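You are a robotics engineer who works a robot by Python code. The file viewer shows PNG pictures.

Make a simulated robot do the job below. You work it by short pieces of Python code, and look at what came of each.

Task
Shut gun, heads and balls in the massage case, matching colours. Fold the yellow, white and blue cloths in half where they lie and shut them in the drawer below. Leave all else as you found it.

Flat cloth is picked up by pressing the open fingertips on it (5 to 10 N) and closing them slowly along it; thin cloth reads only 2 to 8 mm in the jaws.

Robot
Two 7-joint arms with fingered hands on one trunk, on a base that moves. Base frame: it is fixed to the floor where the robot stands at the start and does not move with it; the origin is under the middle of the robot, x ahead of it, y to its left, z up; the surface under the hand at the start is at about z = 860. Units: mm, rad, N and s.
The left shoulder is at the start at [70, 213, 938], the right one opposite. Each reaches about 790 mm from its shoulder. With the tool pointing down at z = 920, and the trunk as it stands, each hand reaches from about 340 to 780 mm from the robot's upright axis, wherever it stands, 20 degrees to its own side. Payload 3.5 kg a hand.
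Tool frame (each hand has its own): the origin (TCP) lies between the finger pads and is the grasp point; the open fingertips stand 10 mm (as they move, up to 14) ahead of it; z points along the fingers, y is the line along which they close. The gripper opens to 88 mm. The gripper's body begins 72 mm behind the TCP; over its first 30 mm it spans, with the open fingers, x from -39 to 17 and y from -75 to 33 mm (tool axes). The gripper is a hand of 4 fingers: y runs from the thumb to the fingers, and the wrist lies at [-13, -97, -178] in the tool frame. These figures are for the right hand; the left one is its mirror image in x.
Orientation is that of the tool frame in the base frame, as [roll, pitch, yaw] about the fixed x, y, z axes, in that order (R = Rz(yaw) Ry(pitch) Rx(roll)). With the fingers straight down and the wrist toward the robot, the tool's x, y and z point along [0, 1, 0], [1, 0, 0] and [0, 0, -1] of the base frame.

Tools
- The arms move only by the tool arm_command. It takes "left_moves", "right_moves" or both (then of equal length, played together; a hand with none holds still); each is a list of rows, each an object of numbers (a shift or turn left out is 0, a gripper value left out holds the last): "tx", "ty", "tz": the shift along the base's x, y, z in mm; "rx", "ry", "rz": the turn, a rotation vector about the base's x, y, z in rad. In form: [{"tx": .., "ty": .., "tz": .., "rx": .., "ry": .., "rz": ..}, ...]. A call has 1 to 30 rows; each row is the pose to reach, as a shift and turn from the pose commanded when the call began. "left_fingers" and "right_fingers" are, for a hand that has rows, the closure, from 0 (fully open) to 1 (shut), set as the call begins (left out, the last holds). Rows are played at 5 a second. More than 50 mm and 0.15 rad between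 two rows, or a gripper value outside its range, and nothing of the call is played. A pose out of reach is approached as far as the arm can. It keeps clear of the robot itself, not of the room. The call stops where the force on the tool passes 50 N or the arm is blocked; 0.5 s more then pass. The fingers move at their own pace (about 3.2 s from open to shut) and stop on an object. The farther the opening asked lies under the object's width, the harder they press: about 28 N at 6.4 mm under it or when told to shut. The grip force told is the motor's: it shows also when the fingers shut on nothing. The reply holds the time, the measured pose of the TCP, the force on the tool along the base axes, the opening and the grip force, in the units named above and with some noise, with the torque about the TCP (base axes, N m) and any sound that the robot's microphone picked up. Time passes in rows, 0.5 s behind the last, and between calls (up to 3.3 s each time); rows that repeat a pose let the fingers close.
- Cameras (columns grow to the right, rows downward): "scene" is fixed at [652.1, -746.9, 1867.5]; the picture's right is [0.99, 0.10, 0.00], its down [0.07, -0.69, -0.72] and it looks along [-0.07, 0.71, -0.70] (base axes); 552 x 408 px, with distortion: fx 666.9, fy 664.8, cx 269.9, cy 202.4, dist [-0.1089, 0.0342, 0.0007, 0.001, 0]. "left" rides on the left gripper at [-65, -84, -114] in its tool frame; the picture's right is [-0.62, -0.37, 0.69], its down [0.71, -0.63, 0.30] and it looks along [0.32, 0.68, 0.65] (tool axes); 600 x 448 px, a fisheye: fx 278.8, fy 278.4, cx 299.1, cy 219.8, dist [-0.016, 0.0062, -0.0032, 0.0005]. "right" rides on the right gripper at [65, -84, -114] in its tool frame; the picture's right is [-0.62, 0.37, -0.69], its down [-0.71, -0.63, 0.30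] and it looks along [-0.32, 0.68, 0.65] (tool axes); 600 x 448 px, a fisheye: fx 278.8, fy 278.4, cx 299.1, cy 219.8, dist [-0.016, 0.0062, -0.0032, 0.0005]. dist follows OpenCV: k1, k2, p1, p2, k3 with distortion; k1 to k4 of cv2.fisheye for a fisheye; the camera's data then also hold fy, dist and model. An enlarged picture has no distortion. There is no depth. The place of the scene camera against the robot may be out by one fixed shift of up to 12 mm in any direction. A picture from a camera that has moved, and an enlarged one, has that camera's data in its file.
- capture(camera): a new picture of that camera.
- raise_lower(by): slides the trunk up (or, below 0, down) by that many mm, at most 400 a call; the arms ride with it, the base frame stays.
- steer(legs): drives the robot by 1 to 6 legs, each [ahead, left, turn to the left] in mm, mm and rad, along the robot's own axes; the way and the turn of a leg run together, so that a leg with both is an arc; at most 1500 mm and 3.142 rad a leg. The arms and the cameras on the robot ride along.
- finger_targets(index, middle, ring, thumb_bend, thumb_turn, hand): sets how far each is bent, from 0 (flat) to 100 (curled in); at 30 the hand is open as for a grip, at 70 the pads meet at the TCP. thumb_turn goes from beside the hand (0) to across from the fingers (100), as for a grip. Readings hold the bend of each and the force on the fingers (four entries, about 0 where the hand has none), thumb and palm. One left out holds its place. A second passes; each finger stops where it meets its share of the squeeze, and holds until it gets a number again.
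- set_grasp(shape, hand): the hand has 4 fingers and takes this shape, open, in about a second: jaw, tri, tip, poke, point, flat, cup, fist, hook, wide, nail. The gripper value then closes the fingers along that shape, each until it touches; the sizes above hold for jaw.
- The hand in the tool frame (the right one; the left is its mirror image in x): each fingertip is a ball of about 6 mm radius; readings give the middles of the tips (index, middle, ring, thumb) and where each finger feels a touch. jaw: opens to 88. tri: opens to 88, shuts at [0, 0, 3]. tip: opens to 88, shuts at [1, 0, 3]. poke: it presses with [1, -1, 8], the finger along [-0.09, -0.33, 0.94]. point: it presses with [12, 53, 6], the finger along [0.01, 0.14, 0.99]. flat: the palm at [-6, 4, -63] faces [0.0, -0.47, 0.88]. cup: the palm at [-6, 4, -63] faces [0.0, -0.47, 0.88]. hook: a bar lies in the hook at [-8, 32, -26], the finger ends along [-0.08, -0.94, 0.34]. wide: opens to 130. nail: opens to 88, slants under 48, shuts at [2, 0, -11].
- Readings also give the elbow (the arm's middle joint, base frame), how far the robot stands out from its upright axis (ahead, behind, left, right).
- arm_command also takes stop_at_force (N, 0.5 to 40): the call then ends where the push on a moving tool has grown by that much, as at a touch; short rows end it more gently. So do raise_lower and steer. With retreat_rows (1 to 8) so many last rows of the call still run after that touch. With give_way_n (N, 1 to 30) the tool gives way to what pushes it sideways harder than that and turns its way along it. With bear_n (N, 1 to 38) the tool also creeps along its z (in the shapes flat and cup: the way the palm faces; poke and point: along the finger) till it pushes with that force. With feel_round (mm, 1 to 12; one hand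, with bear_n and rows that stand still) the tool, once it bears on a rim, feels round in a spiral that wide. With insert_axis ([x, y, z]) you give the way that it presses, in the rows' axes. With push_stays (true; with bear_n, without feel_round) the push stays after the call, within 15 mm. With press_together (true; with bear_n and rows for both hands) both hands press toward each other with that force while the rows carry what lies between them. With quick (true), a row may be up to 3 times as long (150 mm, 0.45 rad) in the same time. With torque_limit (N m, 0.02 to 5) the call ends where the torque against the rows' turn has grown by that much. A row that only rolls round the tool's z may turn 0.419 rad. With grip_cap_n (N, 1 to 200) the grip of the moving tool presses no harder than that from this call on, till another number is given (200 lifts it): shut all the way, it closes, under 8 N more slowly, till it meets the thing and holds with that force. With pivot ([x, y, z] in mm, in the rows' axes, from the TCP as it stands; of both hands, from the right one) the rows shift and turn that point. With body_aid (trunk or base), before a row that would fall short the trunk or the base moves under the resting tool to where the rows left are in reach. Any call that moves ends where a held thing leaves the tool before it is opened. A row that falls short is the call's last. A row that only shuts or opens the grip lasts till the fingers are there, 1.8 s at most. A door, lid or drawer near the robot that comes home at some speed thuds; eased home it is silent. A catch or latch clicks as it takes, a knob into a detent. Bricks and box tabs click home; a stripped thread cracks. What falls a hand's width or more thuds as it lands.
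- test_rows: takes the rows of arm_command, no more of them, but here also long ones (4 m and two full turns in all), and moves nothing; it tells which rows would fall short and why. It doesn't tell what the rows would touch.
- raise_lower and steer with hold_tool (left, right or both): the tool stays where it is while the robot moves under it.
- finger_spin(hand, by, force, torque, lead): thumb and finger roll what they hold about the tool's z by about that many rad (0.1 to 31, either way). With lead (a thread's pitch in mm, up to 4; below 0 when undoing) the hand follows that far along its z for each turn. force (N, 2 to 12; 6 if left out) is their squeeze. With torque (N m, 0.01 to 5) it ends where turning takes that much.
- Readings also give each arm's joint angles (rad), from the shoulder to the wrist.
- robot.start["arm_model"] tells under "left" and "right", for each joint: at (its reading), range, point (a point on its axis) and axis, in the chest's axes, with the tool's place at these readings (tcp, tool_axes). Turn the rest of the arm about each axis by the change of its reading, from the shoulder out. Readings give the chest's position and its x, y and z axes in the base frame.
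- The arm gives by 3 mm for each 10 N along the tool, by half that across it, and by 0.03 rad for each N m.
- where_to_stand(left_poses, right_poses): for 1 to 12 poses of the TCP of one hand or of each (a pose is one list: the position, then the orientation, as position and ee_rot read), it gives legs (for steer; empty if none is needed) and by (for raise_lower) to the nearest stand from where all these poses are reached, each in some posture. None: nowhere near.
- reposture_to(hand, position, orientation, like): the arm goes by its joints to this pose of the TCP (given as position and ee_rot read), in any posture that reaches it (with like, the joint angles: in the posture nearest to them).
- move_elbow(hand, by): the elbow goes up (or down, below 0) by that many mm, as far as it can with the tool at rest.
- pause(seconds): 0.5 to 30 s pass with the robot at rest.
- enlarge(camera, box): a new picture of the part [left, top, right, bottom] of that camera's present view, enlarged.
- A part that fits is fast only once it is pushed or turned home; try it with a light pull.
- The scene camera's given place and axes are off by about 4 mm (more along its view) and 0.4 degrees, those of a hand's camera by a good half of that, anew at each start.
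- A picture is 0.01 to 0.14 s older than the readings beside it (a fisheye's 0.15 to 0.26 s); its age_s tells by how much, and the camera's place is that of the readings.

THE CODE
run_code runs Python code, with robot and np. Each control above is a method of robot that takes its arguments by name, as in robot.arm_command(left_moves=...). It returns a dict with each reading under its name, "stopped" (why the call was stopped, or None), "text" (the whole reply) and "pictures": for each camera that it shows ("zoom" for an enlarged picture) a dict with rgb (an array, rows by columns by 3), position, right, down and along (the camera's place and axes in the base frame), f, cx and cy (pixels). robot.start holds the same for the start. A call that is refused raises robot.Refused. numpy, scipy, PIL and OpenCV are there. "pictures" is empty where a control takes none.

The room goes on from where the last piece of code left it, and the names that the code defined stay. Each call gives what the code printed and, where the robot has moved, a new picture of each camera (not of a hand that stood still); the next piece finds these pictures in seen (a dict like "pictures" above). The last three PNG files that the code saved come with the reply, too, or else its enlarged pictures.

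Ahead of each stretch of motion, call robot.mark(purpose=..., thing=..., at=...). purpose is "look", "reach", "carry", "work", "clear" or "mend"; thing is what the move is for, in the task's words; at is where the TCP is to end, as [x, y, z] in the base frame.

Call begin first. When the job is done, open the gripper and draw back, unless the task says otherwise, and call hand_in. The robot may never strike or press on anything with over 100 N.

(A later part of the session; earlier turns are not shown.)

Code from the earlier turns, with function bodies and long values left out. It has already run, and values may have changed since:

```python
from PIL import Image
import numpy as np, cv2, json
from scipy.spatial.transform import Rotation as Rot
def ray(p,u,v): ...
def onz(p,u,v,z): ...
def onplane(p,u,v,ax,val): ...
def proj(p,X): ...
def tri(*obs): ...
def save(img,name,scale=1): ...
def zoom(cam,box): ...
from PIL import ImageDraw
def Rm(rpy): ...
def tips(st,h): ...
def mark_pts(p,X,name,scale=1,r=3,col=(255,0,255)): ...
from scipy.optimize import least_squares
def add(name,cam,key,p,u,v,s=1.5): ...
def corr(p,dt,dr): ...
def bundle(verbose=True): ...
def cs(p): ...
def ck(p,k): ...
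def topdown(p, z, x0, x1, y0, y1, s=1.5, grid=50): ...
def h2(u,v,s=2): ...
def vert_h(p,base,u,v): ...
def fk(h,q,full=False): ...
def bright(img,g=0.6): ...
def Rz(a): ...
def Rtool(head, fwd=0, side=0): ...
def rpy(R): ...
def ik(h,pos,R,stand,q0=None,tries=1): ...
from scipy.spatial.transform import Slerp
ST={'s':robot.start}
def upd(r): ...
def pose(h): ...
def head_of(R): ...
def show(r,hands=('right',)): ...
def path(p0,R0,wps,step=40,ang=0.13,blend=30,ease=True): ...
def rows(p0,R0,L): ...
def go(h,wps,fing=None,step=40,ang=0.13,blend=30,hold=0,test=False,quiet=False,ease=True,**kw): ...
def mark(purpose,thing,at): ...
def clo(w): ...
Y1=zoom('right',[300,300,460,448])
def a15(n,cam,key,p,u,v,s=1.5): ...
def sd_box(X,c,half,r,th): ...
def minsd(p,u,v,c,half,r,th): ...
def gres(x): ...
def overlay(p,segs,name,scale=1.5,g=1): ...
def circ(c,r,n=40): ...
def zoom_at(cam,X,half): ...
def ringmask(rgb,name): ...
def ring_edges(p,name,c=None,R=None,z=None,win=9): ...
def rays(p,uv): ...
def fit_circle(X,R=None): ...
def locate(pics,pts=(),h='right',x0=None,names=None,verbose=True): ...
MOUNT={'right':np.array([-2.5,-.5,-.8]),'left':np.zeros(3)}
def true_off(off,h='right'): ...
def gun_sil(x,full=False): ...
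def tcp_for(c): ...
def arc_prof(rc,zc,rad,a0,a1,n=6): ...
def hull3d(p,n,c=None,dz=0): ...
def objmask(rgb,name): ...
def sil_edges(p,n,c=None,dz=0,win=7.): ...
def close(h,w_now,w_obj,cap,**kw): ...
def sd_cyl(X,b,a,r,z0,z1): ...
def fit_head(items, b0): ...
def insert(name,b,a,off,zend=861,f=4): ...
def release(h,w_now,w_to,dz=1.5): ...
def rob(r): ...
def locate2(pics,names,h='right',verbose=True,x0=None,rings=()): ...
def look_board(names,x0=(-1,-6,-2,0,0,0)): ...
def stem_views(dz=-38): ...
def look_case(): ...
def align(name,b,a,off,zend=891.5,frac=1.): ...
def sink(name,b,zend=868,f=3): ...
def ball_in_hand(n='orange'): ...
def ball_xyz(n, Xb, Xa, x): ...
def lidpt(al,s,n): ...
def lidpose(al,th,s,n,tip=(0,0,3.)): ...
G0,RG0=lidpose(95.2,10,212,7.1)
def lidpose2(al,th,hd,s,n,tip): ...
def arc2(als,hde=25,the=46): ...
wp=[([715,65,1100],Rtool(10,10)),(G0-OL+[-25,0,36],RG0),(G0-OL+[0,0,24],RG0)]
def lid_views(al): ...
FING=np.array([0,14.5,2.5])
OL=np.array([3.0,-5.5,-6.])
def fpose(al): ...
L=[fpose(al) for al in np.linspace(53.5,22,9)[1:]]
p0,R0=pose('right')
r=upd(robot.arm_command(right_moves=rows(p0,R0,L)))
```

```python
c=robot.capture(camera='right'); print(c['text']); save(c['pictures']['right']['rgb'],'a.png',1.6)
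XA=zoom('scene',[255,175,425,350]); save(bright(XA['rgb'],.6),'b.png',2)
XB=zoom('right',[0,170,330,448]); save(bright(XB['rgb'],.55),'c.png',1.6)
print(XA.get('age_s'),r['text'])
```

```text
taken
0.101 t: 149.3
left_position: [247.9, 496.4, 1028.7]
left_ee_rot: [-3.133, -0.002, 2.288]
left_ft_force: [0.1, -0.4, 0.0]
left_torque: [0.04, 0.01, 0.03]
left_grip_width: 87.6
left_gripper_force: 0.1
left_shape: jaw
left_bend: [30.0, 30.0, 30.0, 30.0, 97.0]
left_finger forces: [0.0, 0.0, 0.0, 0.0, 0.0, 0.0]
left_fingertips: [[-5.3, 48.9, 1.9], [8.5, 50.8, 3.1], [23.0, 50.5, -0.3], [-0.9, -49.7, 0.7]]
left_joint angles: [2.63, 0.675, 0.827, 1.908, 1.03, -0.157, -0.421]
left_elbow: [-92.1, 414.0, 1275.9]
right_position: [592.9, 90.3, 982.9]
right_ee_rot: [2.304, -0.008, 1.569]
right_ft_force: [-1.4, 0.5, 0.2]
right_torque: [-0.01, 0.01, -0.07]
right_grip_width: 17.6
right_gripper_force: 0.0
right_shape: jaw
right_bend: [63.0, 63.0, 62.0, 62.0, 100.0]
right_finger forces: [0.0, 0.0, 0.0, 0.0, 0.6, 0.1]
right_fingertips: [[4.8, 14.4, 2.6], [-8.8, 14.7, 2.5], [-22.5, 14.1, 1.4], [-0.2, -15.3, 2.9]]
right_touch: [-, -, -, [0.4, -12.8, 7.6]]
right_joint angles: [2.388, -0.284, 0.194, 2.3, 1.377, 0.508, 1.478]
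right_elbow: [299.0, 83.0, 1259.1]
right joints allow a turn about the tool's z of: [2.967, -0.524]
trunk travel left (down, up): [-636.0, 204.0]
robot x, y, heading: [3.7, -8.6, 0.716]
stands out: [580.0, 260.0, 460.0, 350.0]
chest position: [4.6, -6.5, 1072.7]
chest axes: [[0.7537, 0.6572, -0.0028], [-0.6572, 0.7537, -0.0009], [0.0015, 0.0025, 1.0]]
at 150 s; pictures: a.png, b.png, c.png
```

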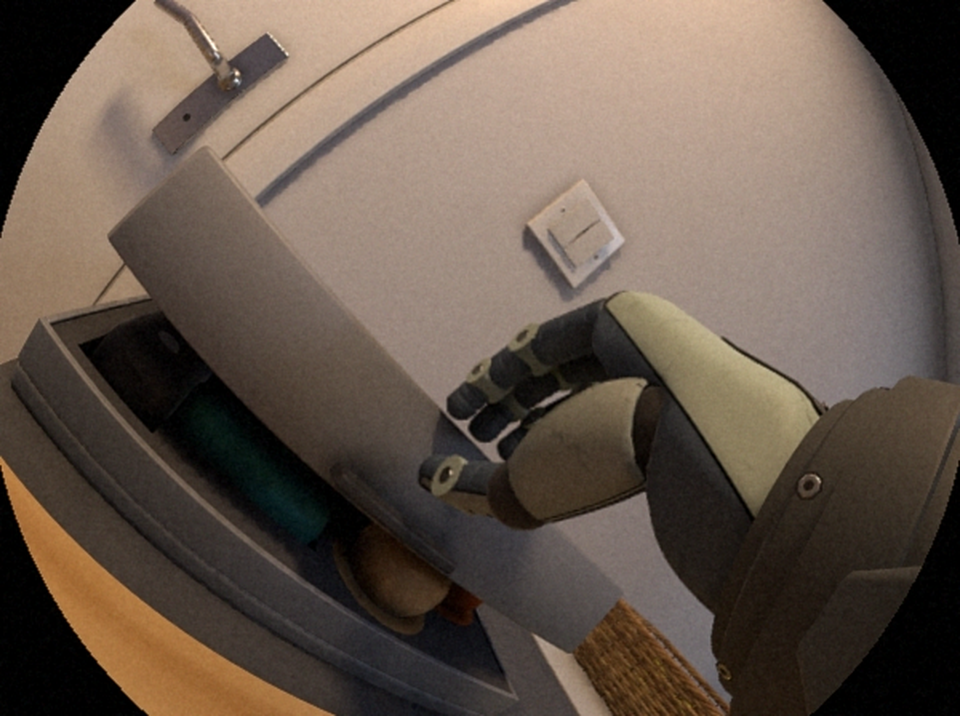

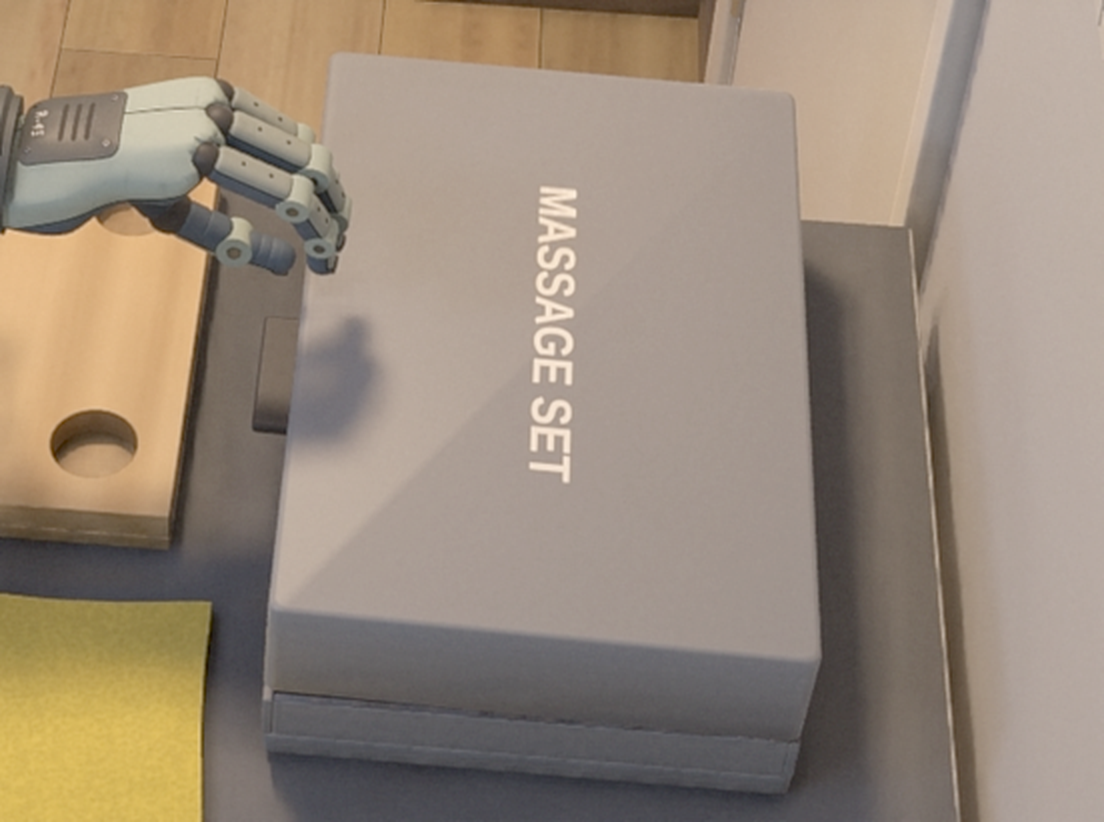

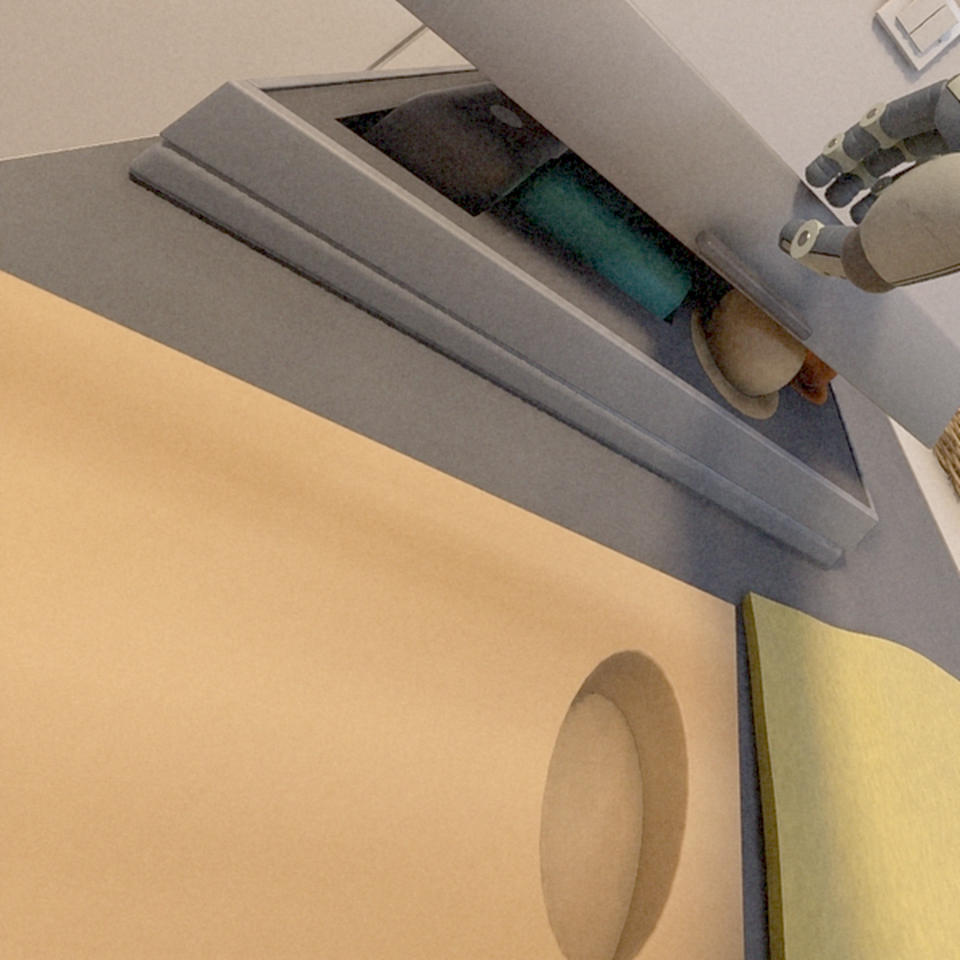

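```python
r=upd(robot.pause(seconds=0.7)); show(r)
XA=zoom('scene',[265,290,410,350]); save(bright(XA['rgb'],.55),'b.png',2)
XB=zoom('right',[0,170,330,448]); save(bright(XB['rgb'],.55),'c.png',1.6)
XC=zoom('right',[130,280,290,440]); save(bright(XC['rgb'],.5),'a.png',1.5)
```

```text
right pos [593.7, 89.8, 983.2] head -0.6 z [0.742, 0.005, -0.67] F [-0.5, 0.3, 0.2] T [0.0, 0.0, -0.04] w 15.6 gf 0.1 ff [0.1, 0.1, 0.0, 0.1, 0.0, 0.0]
t 150.3 base [3.7, -8.6, 0.716] chest [4.8, -6.5, 1072.7]
at 150 s; pictures: scene, b.png, c.png, a.png
```

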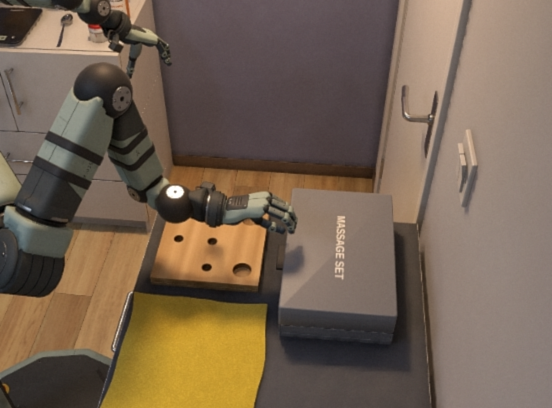

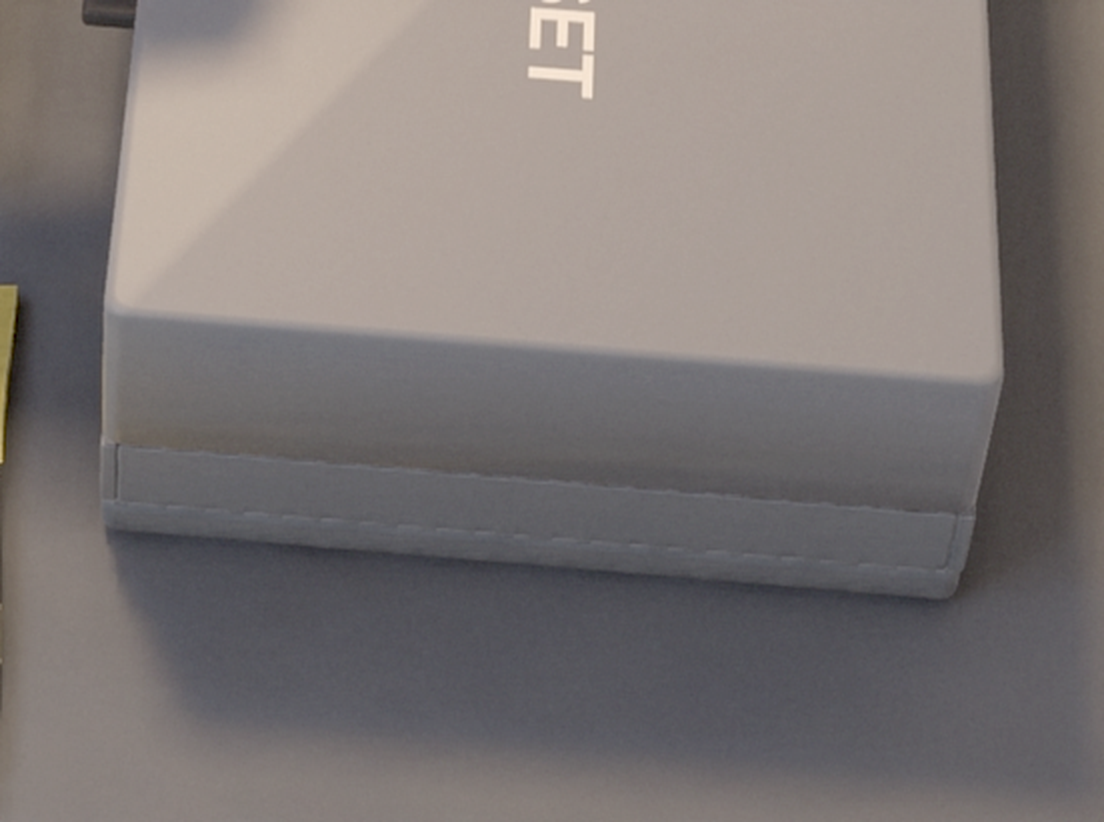

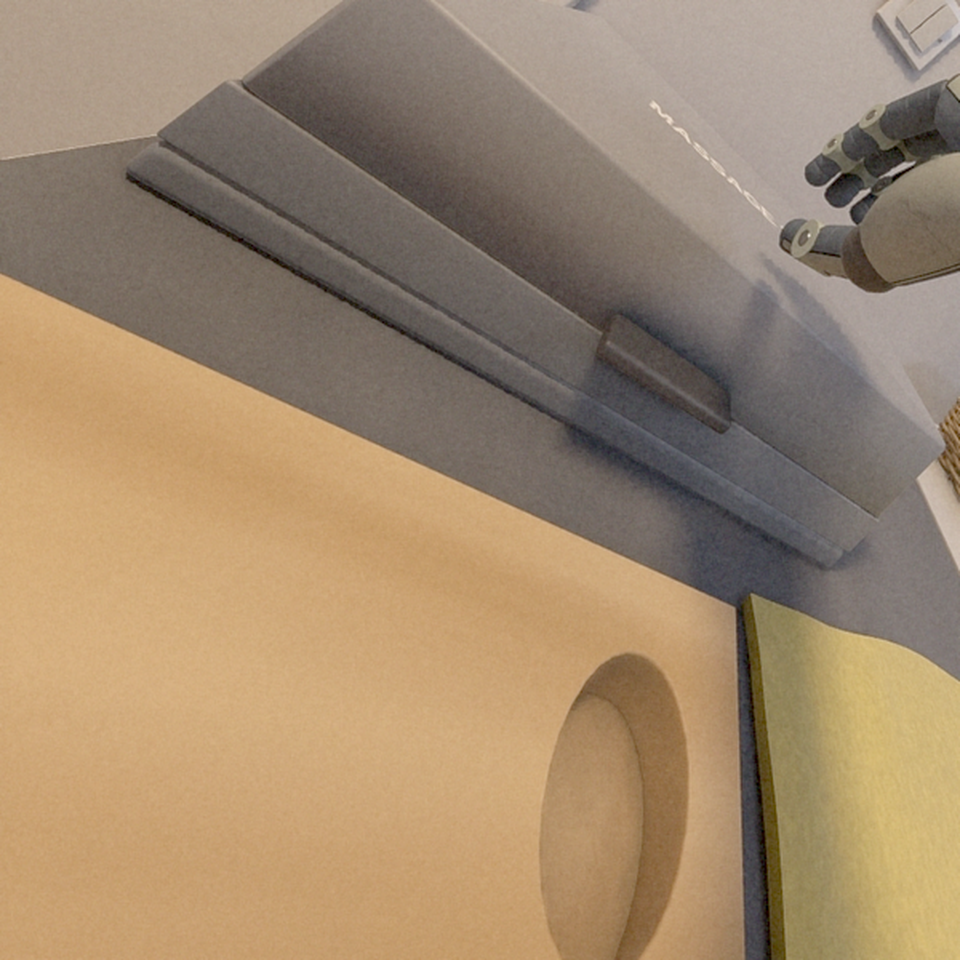

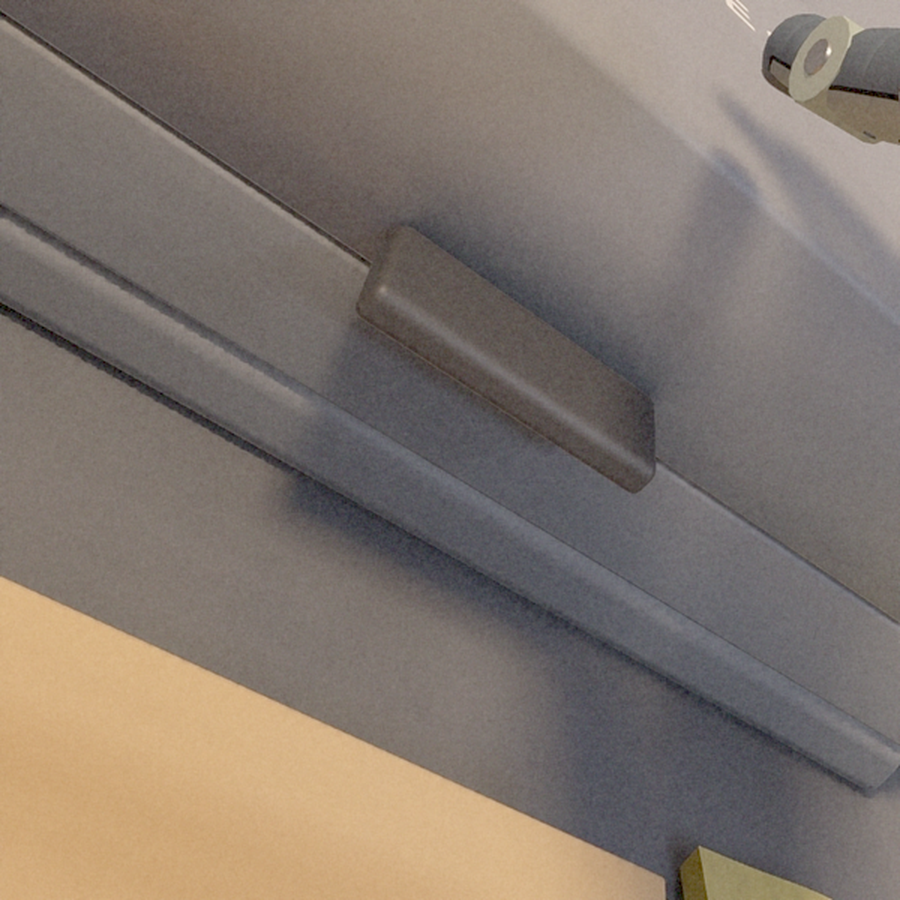

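```python
def leg_to(x,y,th):
    bx,by,bt=ST['s']['robot x, y, heading']; d=Rz(-bt)[:2,:2]@np.array([x-bx,y-by]); a=th-bt
    if abs(a)>1e-4:
        V=np.array([[np.sin(a),-(1-np.cos(a))],[1-np.cos(a),np.sin(a)]])/a; d=np.linalg.solve(V,d)
    return [float(d[0]),float(d[1]),float(a)]
mark('reach','yellow cloth',[545,-222,865])
lg=leg_to(-165,-128,0); print(lg)
r=upd(robot.steer(legs=[lg])); show(r,('left','right')); print(r['right_joint angles'],r['left_joint angles'])
```

```text
[-204.17577037454993, -53.860350223599646, -0.716]
left pos [348.2, 95.5, 1029.1] head 0.6 z [-0.009, 0.003, -1.0] F [0.0, -0.5, 0.0] T [0.06, 0.01, 0.04] w 87.6 gf 0.1 ff [0.1, 0.1, 0.1, 0.0, 0.0, 0.1]
right pos [347.0, -437.8, 983.4] head -41.0 z [0.568, -0.481, -0.668] F [-0.3, 0.6, 0.2] T [-0.01, 0.0, -0.04] w 15.6 gf 0.2 ff [0.0, 0.0, 0.1, 0.0, 0.0, 0.1]
t 153.7 base [-165.6, -132.0, 0.012] chest [-163.1, -128.8, 1072.9]
[2.374, -0.215, 0.244, 2.295, 1.461, 0.522, 1.466] [2.63, 0.675, 0.829, 1.909, 1.03, -0.157, -0.419]
at 154 s; pictures: scene, right, left
```

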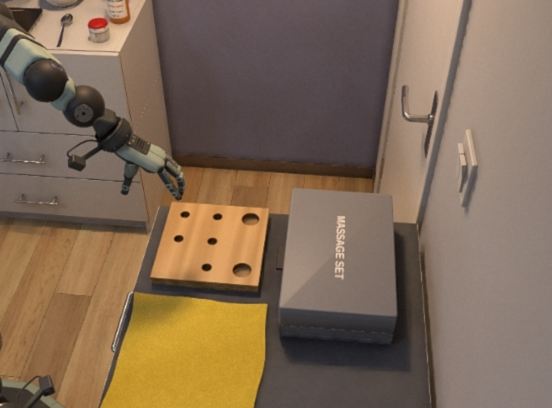

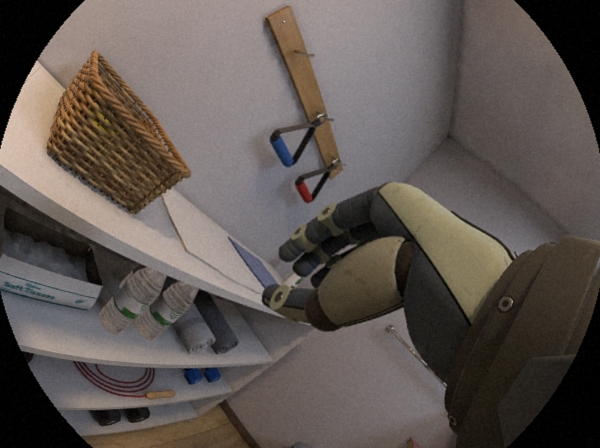

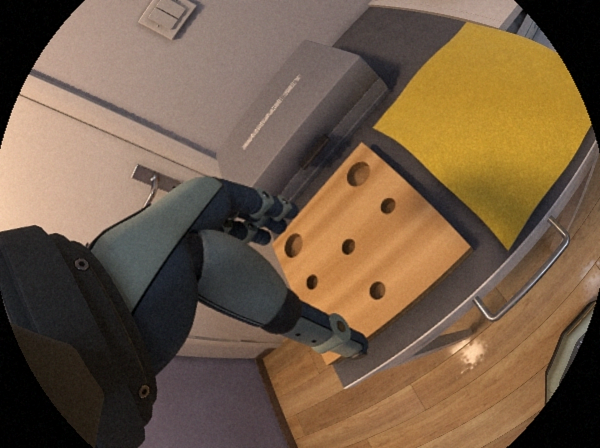

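```python
P2=dict(seen); st2=ST['s']
V1=zoom('left',[430,170,600,340]); save(bright(V1['rgb'],.7),'a.png',1.6)
V2=zoom('scene',[85,280,165,390]); save(bright(V2['rgb'],.7),'b.png',2)
V3=zoom('right',[140,160,310,330]); save(bright(V3['rgb'],.7),'c.png',1.6)
V4=zoom('left',[330,250,500,420]); V5=zoom('left',[350,10,600,260]); V6=zoom('right',[20,30,220,230]); V7=zoom('right',[250,80,400,230])
```

```text
at 154 s; pictures: a.png, b.png, c.png
```

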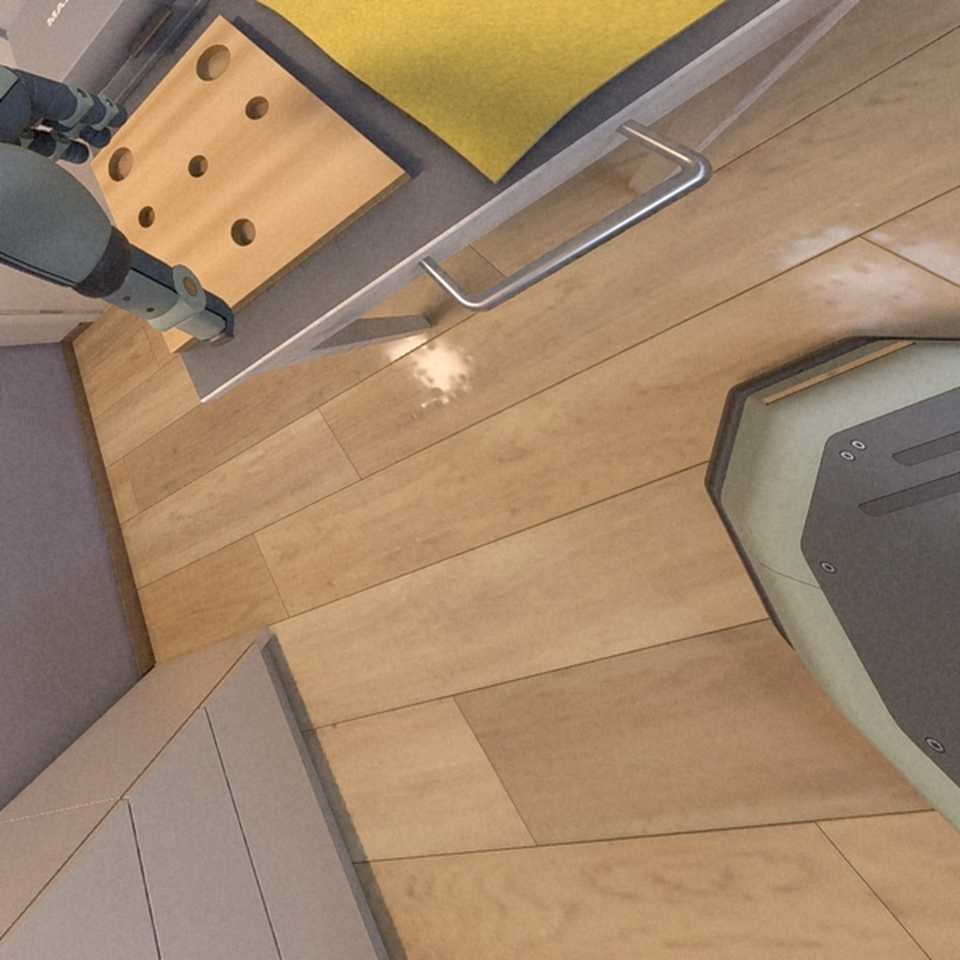

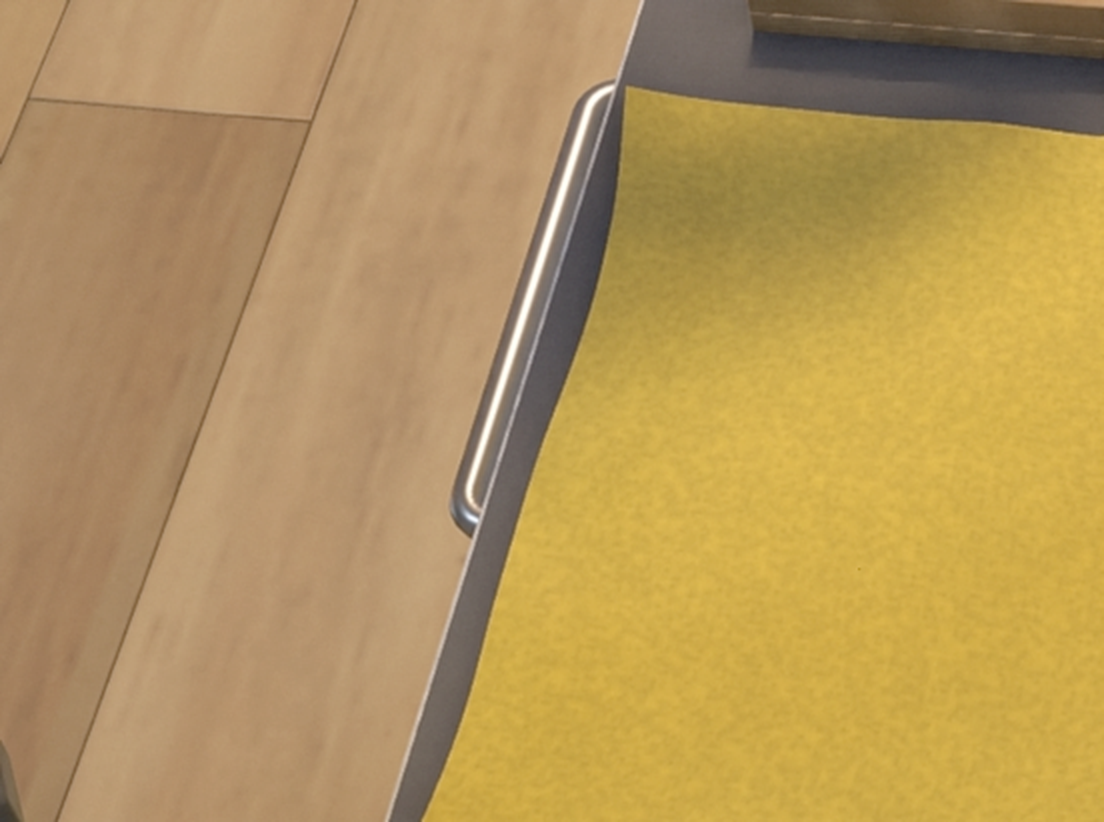

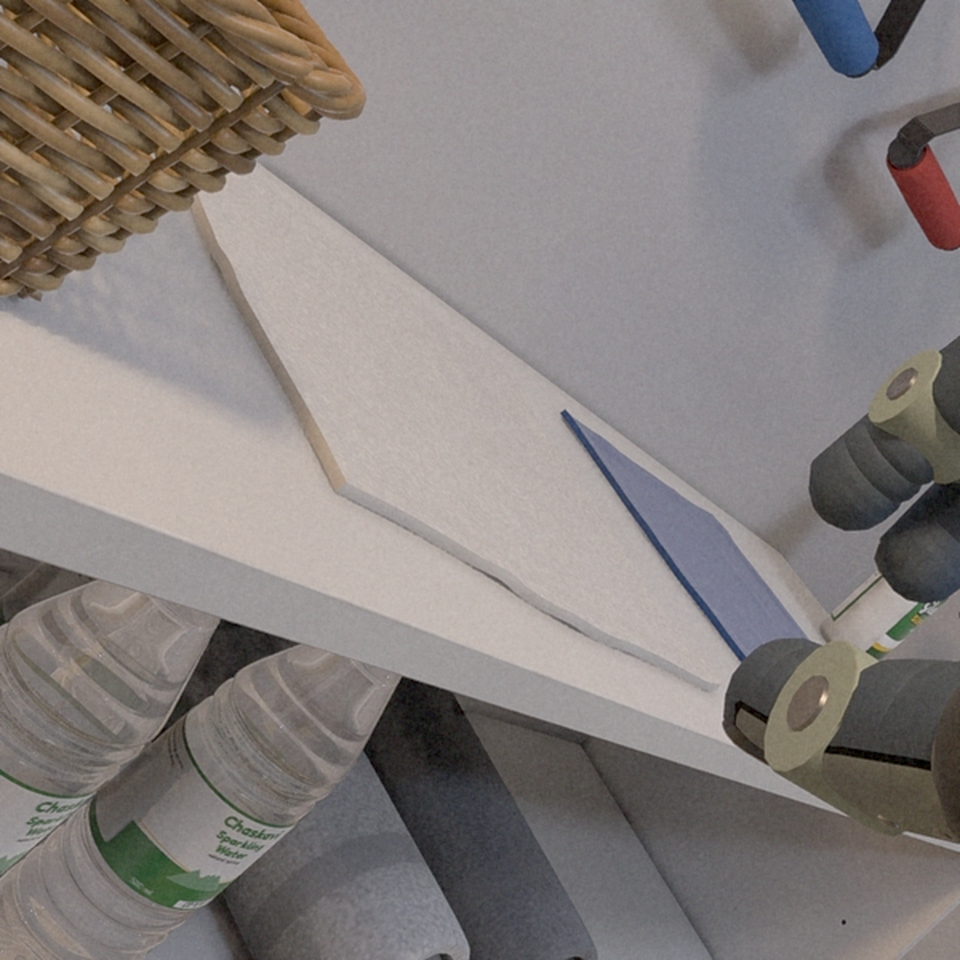

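```python
def fit_pts(pts,h):
    def res(x):
        r=[]
        for p,u,v,X,s in pts: r+=list((proj(corr(p,x[:3],x[3:]/1000),X)[0]-[u,v])/s)
        return np.array(r+list(x[:3]/4)+list(x[3:]/6))
    so=least_squares(res,np.zeros(6)); x=so.x; off=x[:3]+np.cross(x[3:]/1000,pose(h)[0]-np.array(pts[0][0]['position']))
    print('dt,dr',x,'res',np.round(so.fun[:-6],1).tolist(),'seen-told',off); return x,off
HOLES={'blue':[379.9,193,878],'white':[447.9,193.2,878],'green':[380,124.9,878],'red':[448,124.8,878],'yellow':[448,56.7,878],'orange':[516,193,878],'wood':[516,57,878]}
xl2,offl=fit_pts([(V1,*h2(u,v,1.6),HOLES[n],1.5) for n,u,v in [('wood',213,63),('yellow',257,107),('red',197,165),('white',146,216),('green',243,232)]]+[(V1,*h2(221,15,1.6),[550.9,22.4,878],1.5)],'left')
v1=corr(V1,xl2[:3],xl2[3:]/1000); v2=cs(V2)
print('cloth near-left',tri((v1,*h2(497,181,1.6)),(v2,*h2(626,86))))
print('handle +y bend',tri((v1,*h2(474,302,1.6)),(v2,*h2(591,99))))
print('handle -y bend',tri((v1,*h2(699,170,1.6)),(v2,*h2(466,513))))
for uv in [(424,262),(627,127)]: print('root',onz(v1,*h2(*uv,1.6),783))
print('table corner',onz(v1,*h2(203,402,1.6),857), 'front edge',onz(v1,*h2(503,187,1.6),857),onz(v1,*h2(780,3,1.6),857))
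y1=ck(Y1,'R1')
print('white near-left',tri((y1,*h2(127,279,1.5)),(V3,*h2(346,485,1.6))))
print('white near-right',tri((y1,*h2(354,521,1.5)),(V3,*h2(716,683,1.6))))
print('blue far-left',tri((y1,*h2(446,207,1.5)),(V3,*h2(565,410,1.6))))
print('blue far-right',tri((y1,*h2(562,333,1.5)),(V3,*h2(712,516,1.6))))
for uv in [(127,279),(354,521),(403,168),(446,207),(562,333),(576,672),(428,558),(689,867)]: print(onz(y1,*h2(*uv,1.5),870))
topdown(cs(zoom('scene',[80,270,300,408])),861,290,620,-280,40,3,20).save('a.png')
v5=corr(V5,xl2[:3],xl2[3:]/1000); topdown(v5,861,290,620,-280,40,3,20).save('b.png')
```

```text
dt,dr [ 1.1  0.6  1.4 -0.6 -2.4  2.3] res [-0.2, -0.3, -0.0, 0.1, 0.4, 0.2, 0.2, 0.3, 0.1, -0.2, -0.8, -0.2] seen-told [1.2 0.7 1.6]
cloth near-left (array([318.3,  -3.8, 862.8]), [0.6, 0.6])
handle +y bend (array([283.1,  53.7, 780.4]), [1.1, 1.1])
handle -y bend (array([282.6, -79.5, 776.8]), [0.1, 0.1])
root [317.2  58.4 783. ]
root [316.3 -80.3 783. ]
table corner [311.8 234.1 857. ] front edge [315.   -4.1 857. ] [ 312.4 -127.5  857. ]
white near-left (array([ 575.2, -628.3,  861. ]), [0.6, 0.6])
white near-right (array([ 557.5, -899.8,  857.2]), [2.2, 2.2])
blue far-left (array([ 819.3, -994.1,  858.8]), [1.5, 1.5])
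blue far-right (array([  836.8, -1259.7,   851.2]), [2.6, 2.6])
[ 571.1 -619.3  870. ]
[ 551.5 -880.5  870. ]
[ 798.4 -897.7  870. ]
[ 807.4 -974.2  870. ]
[  816.3 -1215.2   870. ]
[  574.9 -1225.2   870. ]
[ 565.2 -979.3  870. ]
[  516.1 -1442.6   870. ]
at 154 s; pictures: a.png, b.png
```

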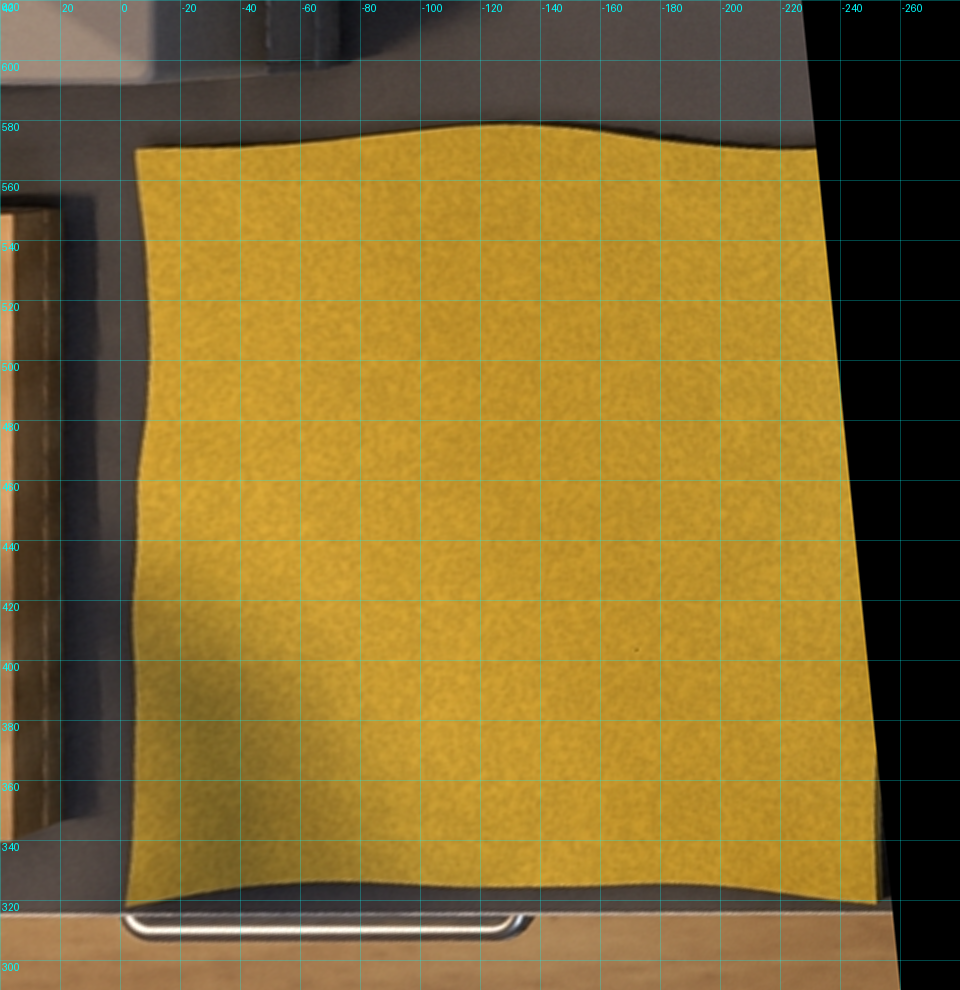

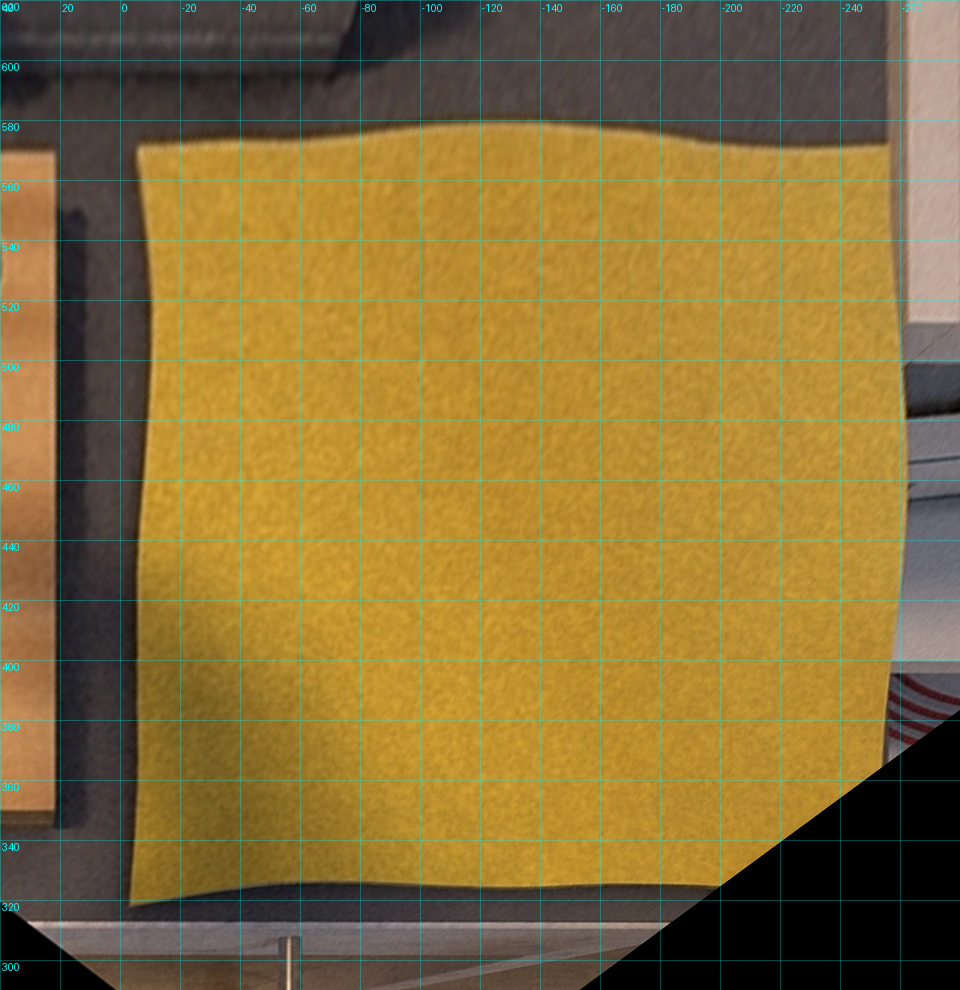

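```python
def ymask(rgb):
    hsv=cv2.cvtColor(rgb.astype(np.uint8),cv2.COLOR_RGB2HSV).astype(float)
    return (hsv[...,0]*2>36)&(hsv[...,0]*2<62)&(hsv[...,1]>130)&(hsv[...,2]>60)
E1=cs(zoom('scene',[95,285,200,365])); E2=cs(zoom('scene',[180,290,285,370])); E3=cs(zoom('scene',[90,335,190,408])); E4=cs(zoom('scene',[190,335,290,408]))
pts=[]
for p in (E1,E2,E3,E4):
    M=cv2.GaussianBlur(ymask(p['rgb']).astype(np.float32),(0,0),1.2)
    Mu=cv2.resize(M,None,fx=3,fy=3,interpolation=cv2.INTER_LINEAR)>.5
    cn=max(cv2.findContours(Mu.astype(np.uint8),cv2.RETR_EXTERNAL,cv2.CHAIN_APPROX_NONE)[0],key=len)[::6,0]
    for u,v in cn:
        u,v=(u+.5)/3-.5,(v+.5)/3-.5
        if 3<u<548 and 3<v<407: pts.append(onz(p,u,v,861.5))
pts=np.array(pts)
im=Image.new('RGB',(1200,900),'white'); d=ImageDraw.Draw(im)
for X in pts:
    if X[0]>565 and X[1]<-8: d.point((50+(-X[1])*4.3,280-(X[0]-568)*20),fill='black')
    if X[0]<330 and -248<X[1]<-8: d.point((50+(-X[1])*4.3,580-(X[0]-316)*20),fill='red')
    if X[1]>-14 and 322<X[0]<568: d.point((50+(X[0]-318)*4.3,880-(X[1]+13)*20),fill='blue')
for k in range(0,260,20): d.text((50+k*4.3,5),str(k),fill='black'); d.line([50+k*4.3,15,50+k*4.3,900],fill=(230,230,230))
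im.save('a.png')
```

```text
at 154 s; pictures: a.png
```

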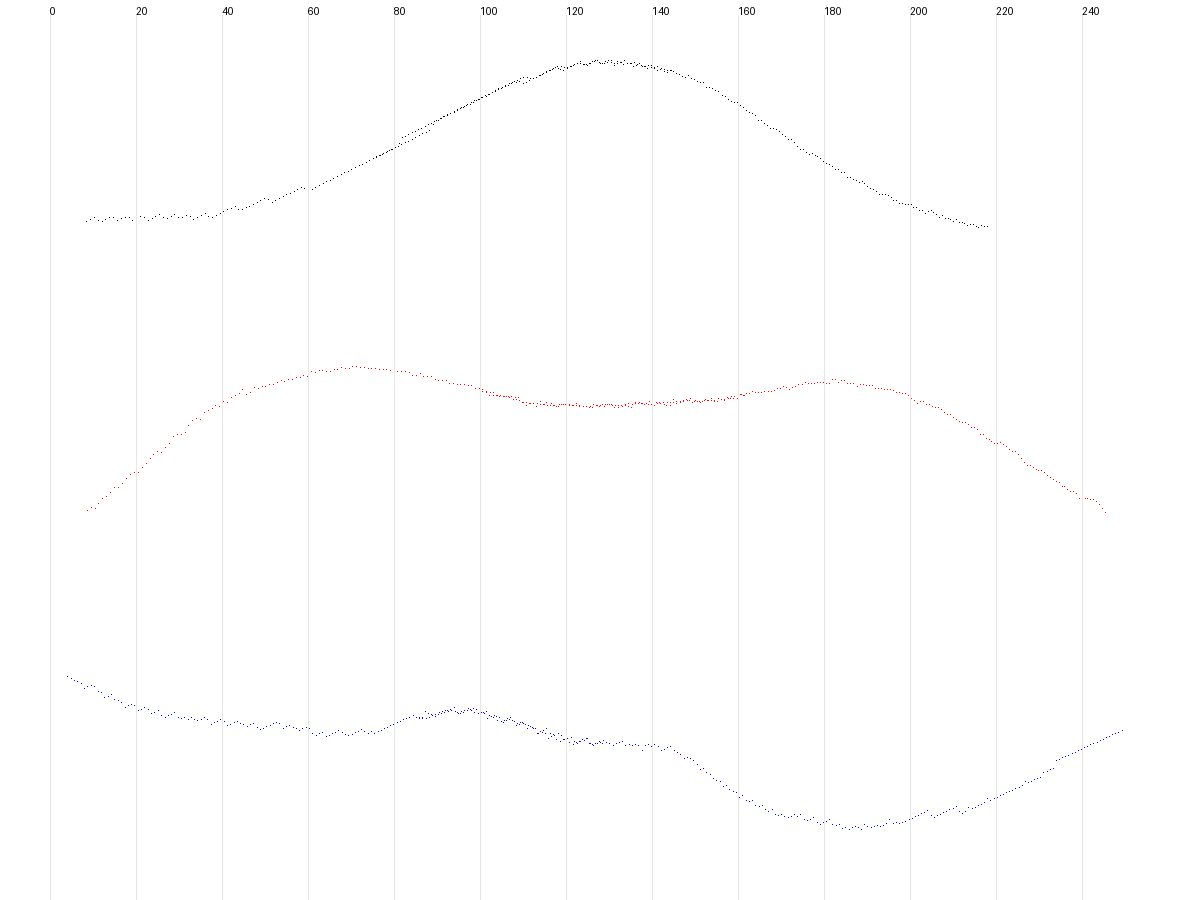

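```python
def resample(L,p0,R0,n):
    P=np.array([p0]+[p for p,_ in L]); sl=Slerp(np.arange(len(P)),Rot.from_matrix(np.array([R0]+[R for _,R in L])))
    t=np.arange(1,n+1)/n*len(L); t=np.minimum(t,len(L))
    return [(np.array([np.interp(a,np.arange(len(P)),P[:,k]) for k in range(3)]),sl(a).as_matrix()) for a in t]
def play2(LL,LR,fl=None,fr=None,test=False,quiet=False,**kw):
    (pl,Rl),(pr,Rr)=pose('left'),pose('right')
    if test:
        idx=np.unique(np.linspace(0,len(LL)-1,min(30,len(LL))).round().astype(int))
        t=robot.test_rows(left_moves=rows(pl,Rl,[LL[i] for i in idx]),right_moves=rows(pr,Rr,[LR[i] for i in idx]))['text']
        print(len(LL),'rows:',' | '.join(l for l in t.split('\n') if 'fingertips at' not in l)); return
    while LL:
        cl,cr,LL,LR=LL[:30],LR[:30],LL[30:],LR[30:]
        a=dict(left_moves=rows(pl,Rl,cl),right_moves=rows(pr,Rr,cr))
        if fl is not None: a['left_fingers']=float(fl)
        if fr is not None: a['right_fingers']=float(fr)
        r=upd(robot.arm_command(**a,**kw))
        if r['stopped']: break
        (pl,Rl),(pr,Rr)=cl[-1],cr[-1]
    if not quiet or r['stopped']: show(r,('left','right'))
    return r
def paths2(wl,wr,step=40,ang=.13,blend=30,ease=True):
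    (pl,Rl),(pr,Rr)=pose('left'),pose('right')
    A=path(pl,Rl,wl,step,ang,blend,ease); B=path(pr,Rr,wr,step,ang,blend,ease); n=max(len(A),len(B))
    return resample(A,pl,Rl,n),resample(B,pr,Rr,n)
def go2(wl,wr,f=None,step=40,ang=.13,blend=30,ease=True,**kw):
    A,B=paths2(wl,wr,step,ang,blend,ease); return play2(A,B,f,f,**kw)
OFF={'left':np.array([1.,0,1.]),'right':np.array([2.,-5.5,-5.])}
RD=Rtool(0)
def fold_arc(x0,x1,y,z0,z1,hgt,tilt,n=12,hd=0):
    out=[]
    for t in np.linspace(0,1,n+1)[1:]:
        a=np.pi*t
        out.append((np.array([(x0+x1)/2+(x0-x1)/2*np.cos(a),y,z0+(z1-z0)*t+hgt*np.sin(a)]),Rtool(hd,tilt*(3*t*t-2*t**3))))
    return out
YL,YR=-36,-224
wl=[([470,-15,965],RD),(np.array([542,YL,915])-OFF['left'],RD),(np.array([542,YL,881])-OFF['left'],RD)]
wr=[([440,-300,975],Rtool(-15,15)),(np.array([542,YR,915])-OFF['right'],RD),(np.array([542,YR,881])-OFF['right'],RD)]
A,B=paths2(wl,wr)
for tilt in (40,30):
    play2(A+fold_arc(542,380,YL,871,889,58,tilt)+[(np.array([320,YL,900]),Rtool(0,tilt))],B+fold_arc(542,380,YR,876,894,58,tilt)+[(np.array([320,YR,905]),Rtool(0,tilt))],test=True)
```

```text
24 rows: left hand would fall short: row 24 (row 24: the arm would meet the other arm; short by 42.0 mm and 0.0 rad; another posture of the arm reaches the last pose; with body_aid the robot looks for a place from which the rows are in reach) | right hand would fall short: row 24 (row 24: the arm would meet the robot's body; short by 39.0 mm and 0.0 rad; another posture of the arm reaches the last pose; with body_aid the robot looks for a place from which the rows are in reach)
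24 rows: every row is in reach
at 154 s; pictures: scene
```

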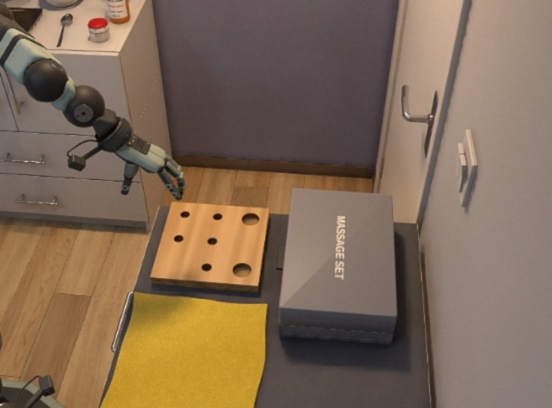

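```python
mark('reach','yellow cloth',[542,YR,871])
r=play2(A,B,clo(36),clo(36),grip_cap_n=200)
print(r['left_joint angles'],r['right_joint angles'],r['left_fingertips'],r['right_fingertips'])
def hand_views(g=.65,half=85,sc=1.4):
    out={}
    for h,nm in (('left','a.png'),('right','b.png')):
        P,R=pose(h); out[h]=zoom_at(h,P+R@[0,0,10],half); save(bright(out[h]['rgb'],g),nm,sc)
    return out
HV=hand_views()
XS=zoom('scene',[190,270,320,408]); q=cs(XS)
overlay(q,list(tips(r,'left')+OFF['left'])+list(tips(r,'right')+OFF['right']),'c.png',2,.7)
```

```text
left pos [539.8, -36.3, 880.8] head -0.1 z [0.002, -0.003, -1.0] F [0.0, -0.1, 0.1] T [0.02, 0.02, 0.01] w 34.8 gf 0.1 ff [0.0, 0.0, 0.0, 0.0, 0.0, 0.0]
right pos [540.8, -218.2, 885.4] head -0.1 z [-0.004, -0.002, -1.0] F [0.2, -0.4, 0.2] T [0.05, 0.03, 0.03] w 34.4 gf 0.1 ff [0.1, 0.0, 0.0, 0.1, 0.0, 0.0]
t 157.0 base [-165.7, -132.0, 0.012] chest [-161.2, -129.1, 1073.3]
  >> left joints allow a turn about the tool's z of: [0.873, -0.349] | right joints allow a turn about the tool's z of: [0.698, -0.873]
[1.92, -0.007, 0.724, 0.85, 0.705, -0.253, -0.466] [2.025, -0.089, 0.375, 0.953, 0.426, -0.377, -0.145] [[-4.7, 23.0, 3.5], [10.2, 24.6, 4.2], [22.9, 25.5, 0.2], [-0.2, -23.3, 2.7]] [[4.9, 24.2, 3.6], [-8.2, 24.5, 3.0], [-23.3, 25.1, 0.6], [0.4, -25.1, 3.3]]
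at 157 s; pictures: scene, right, left, a.png, b.png, c.png
```

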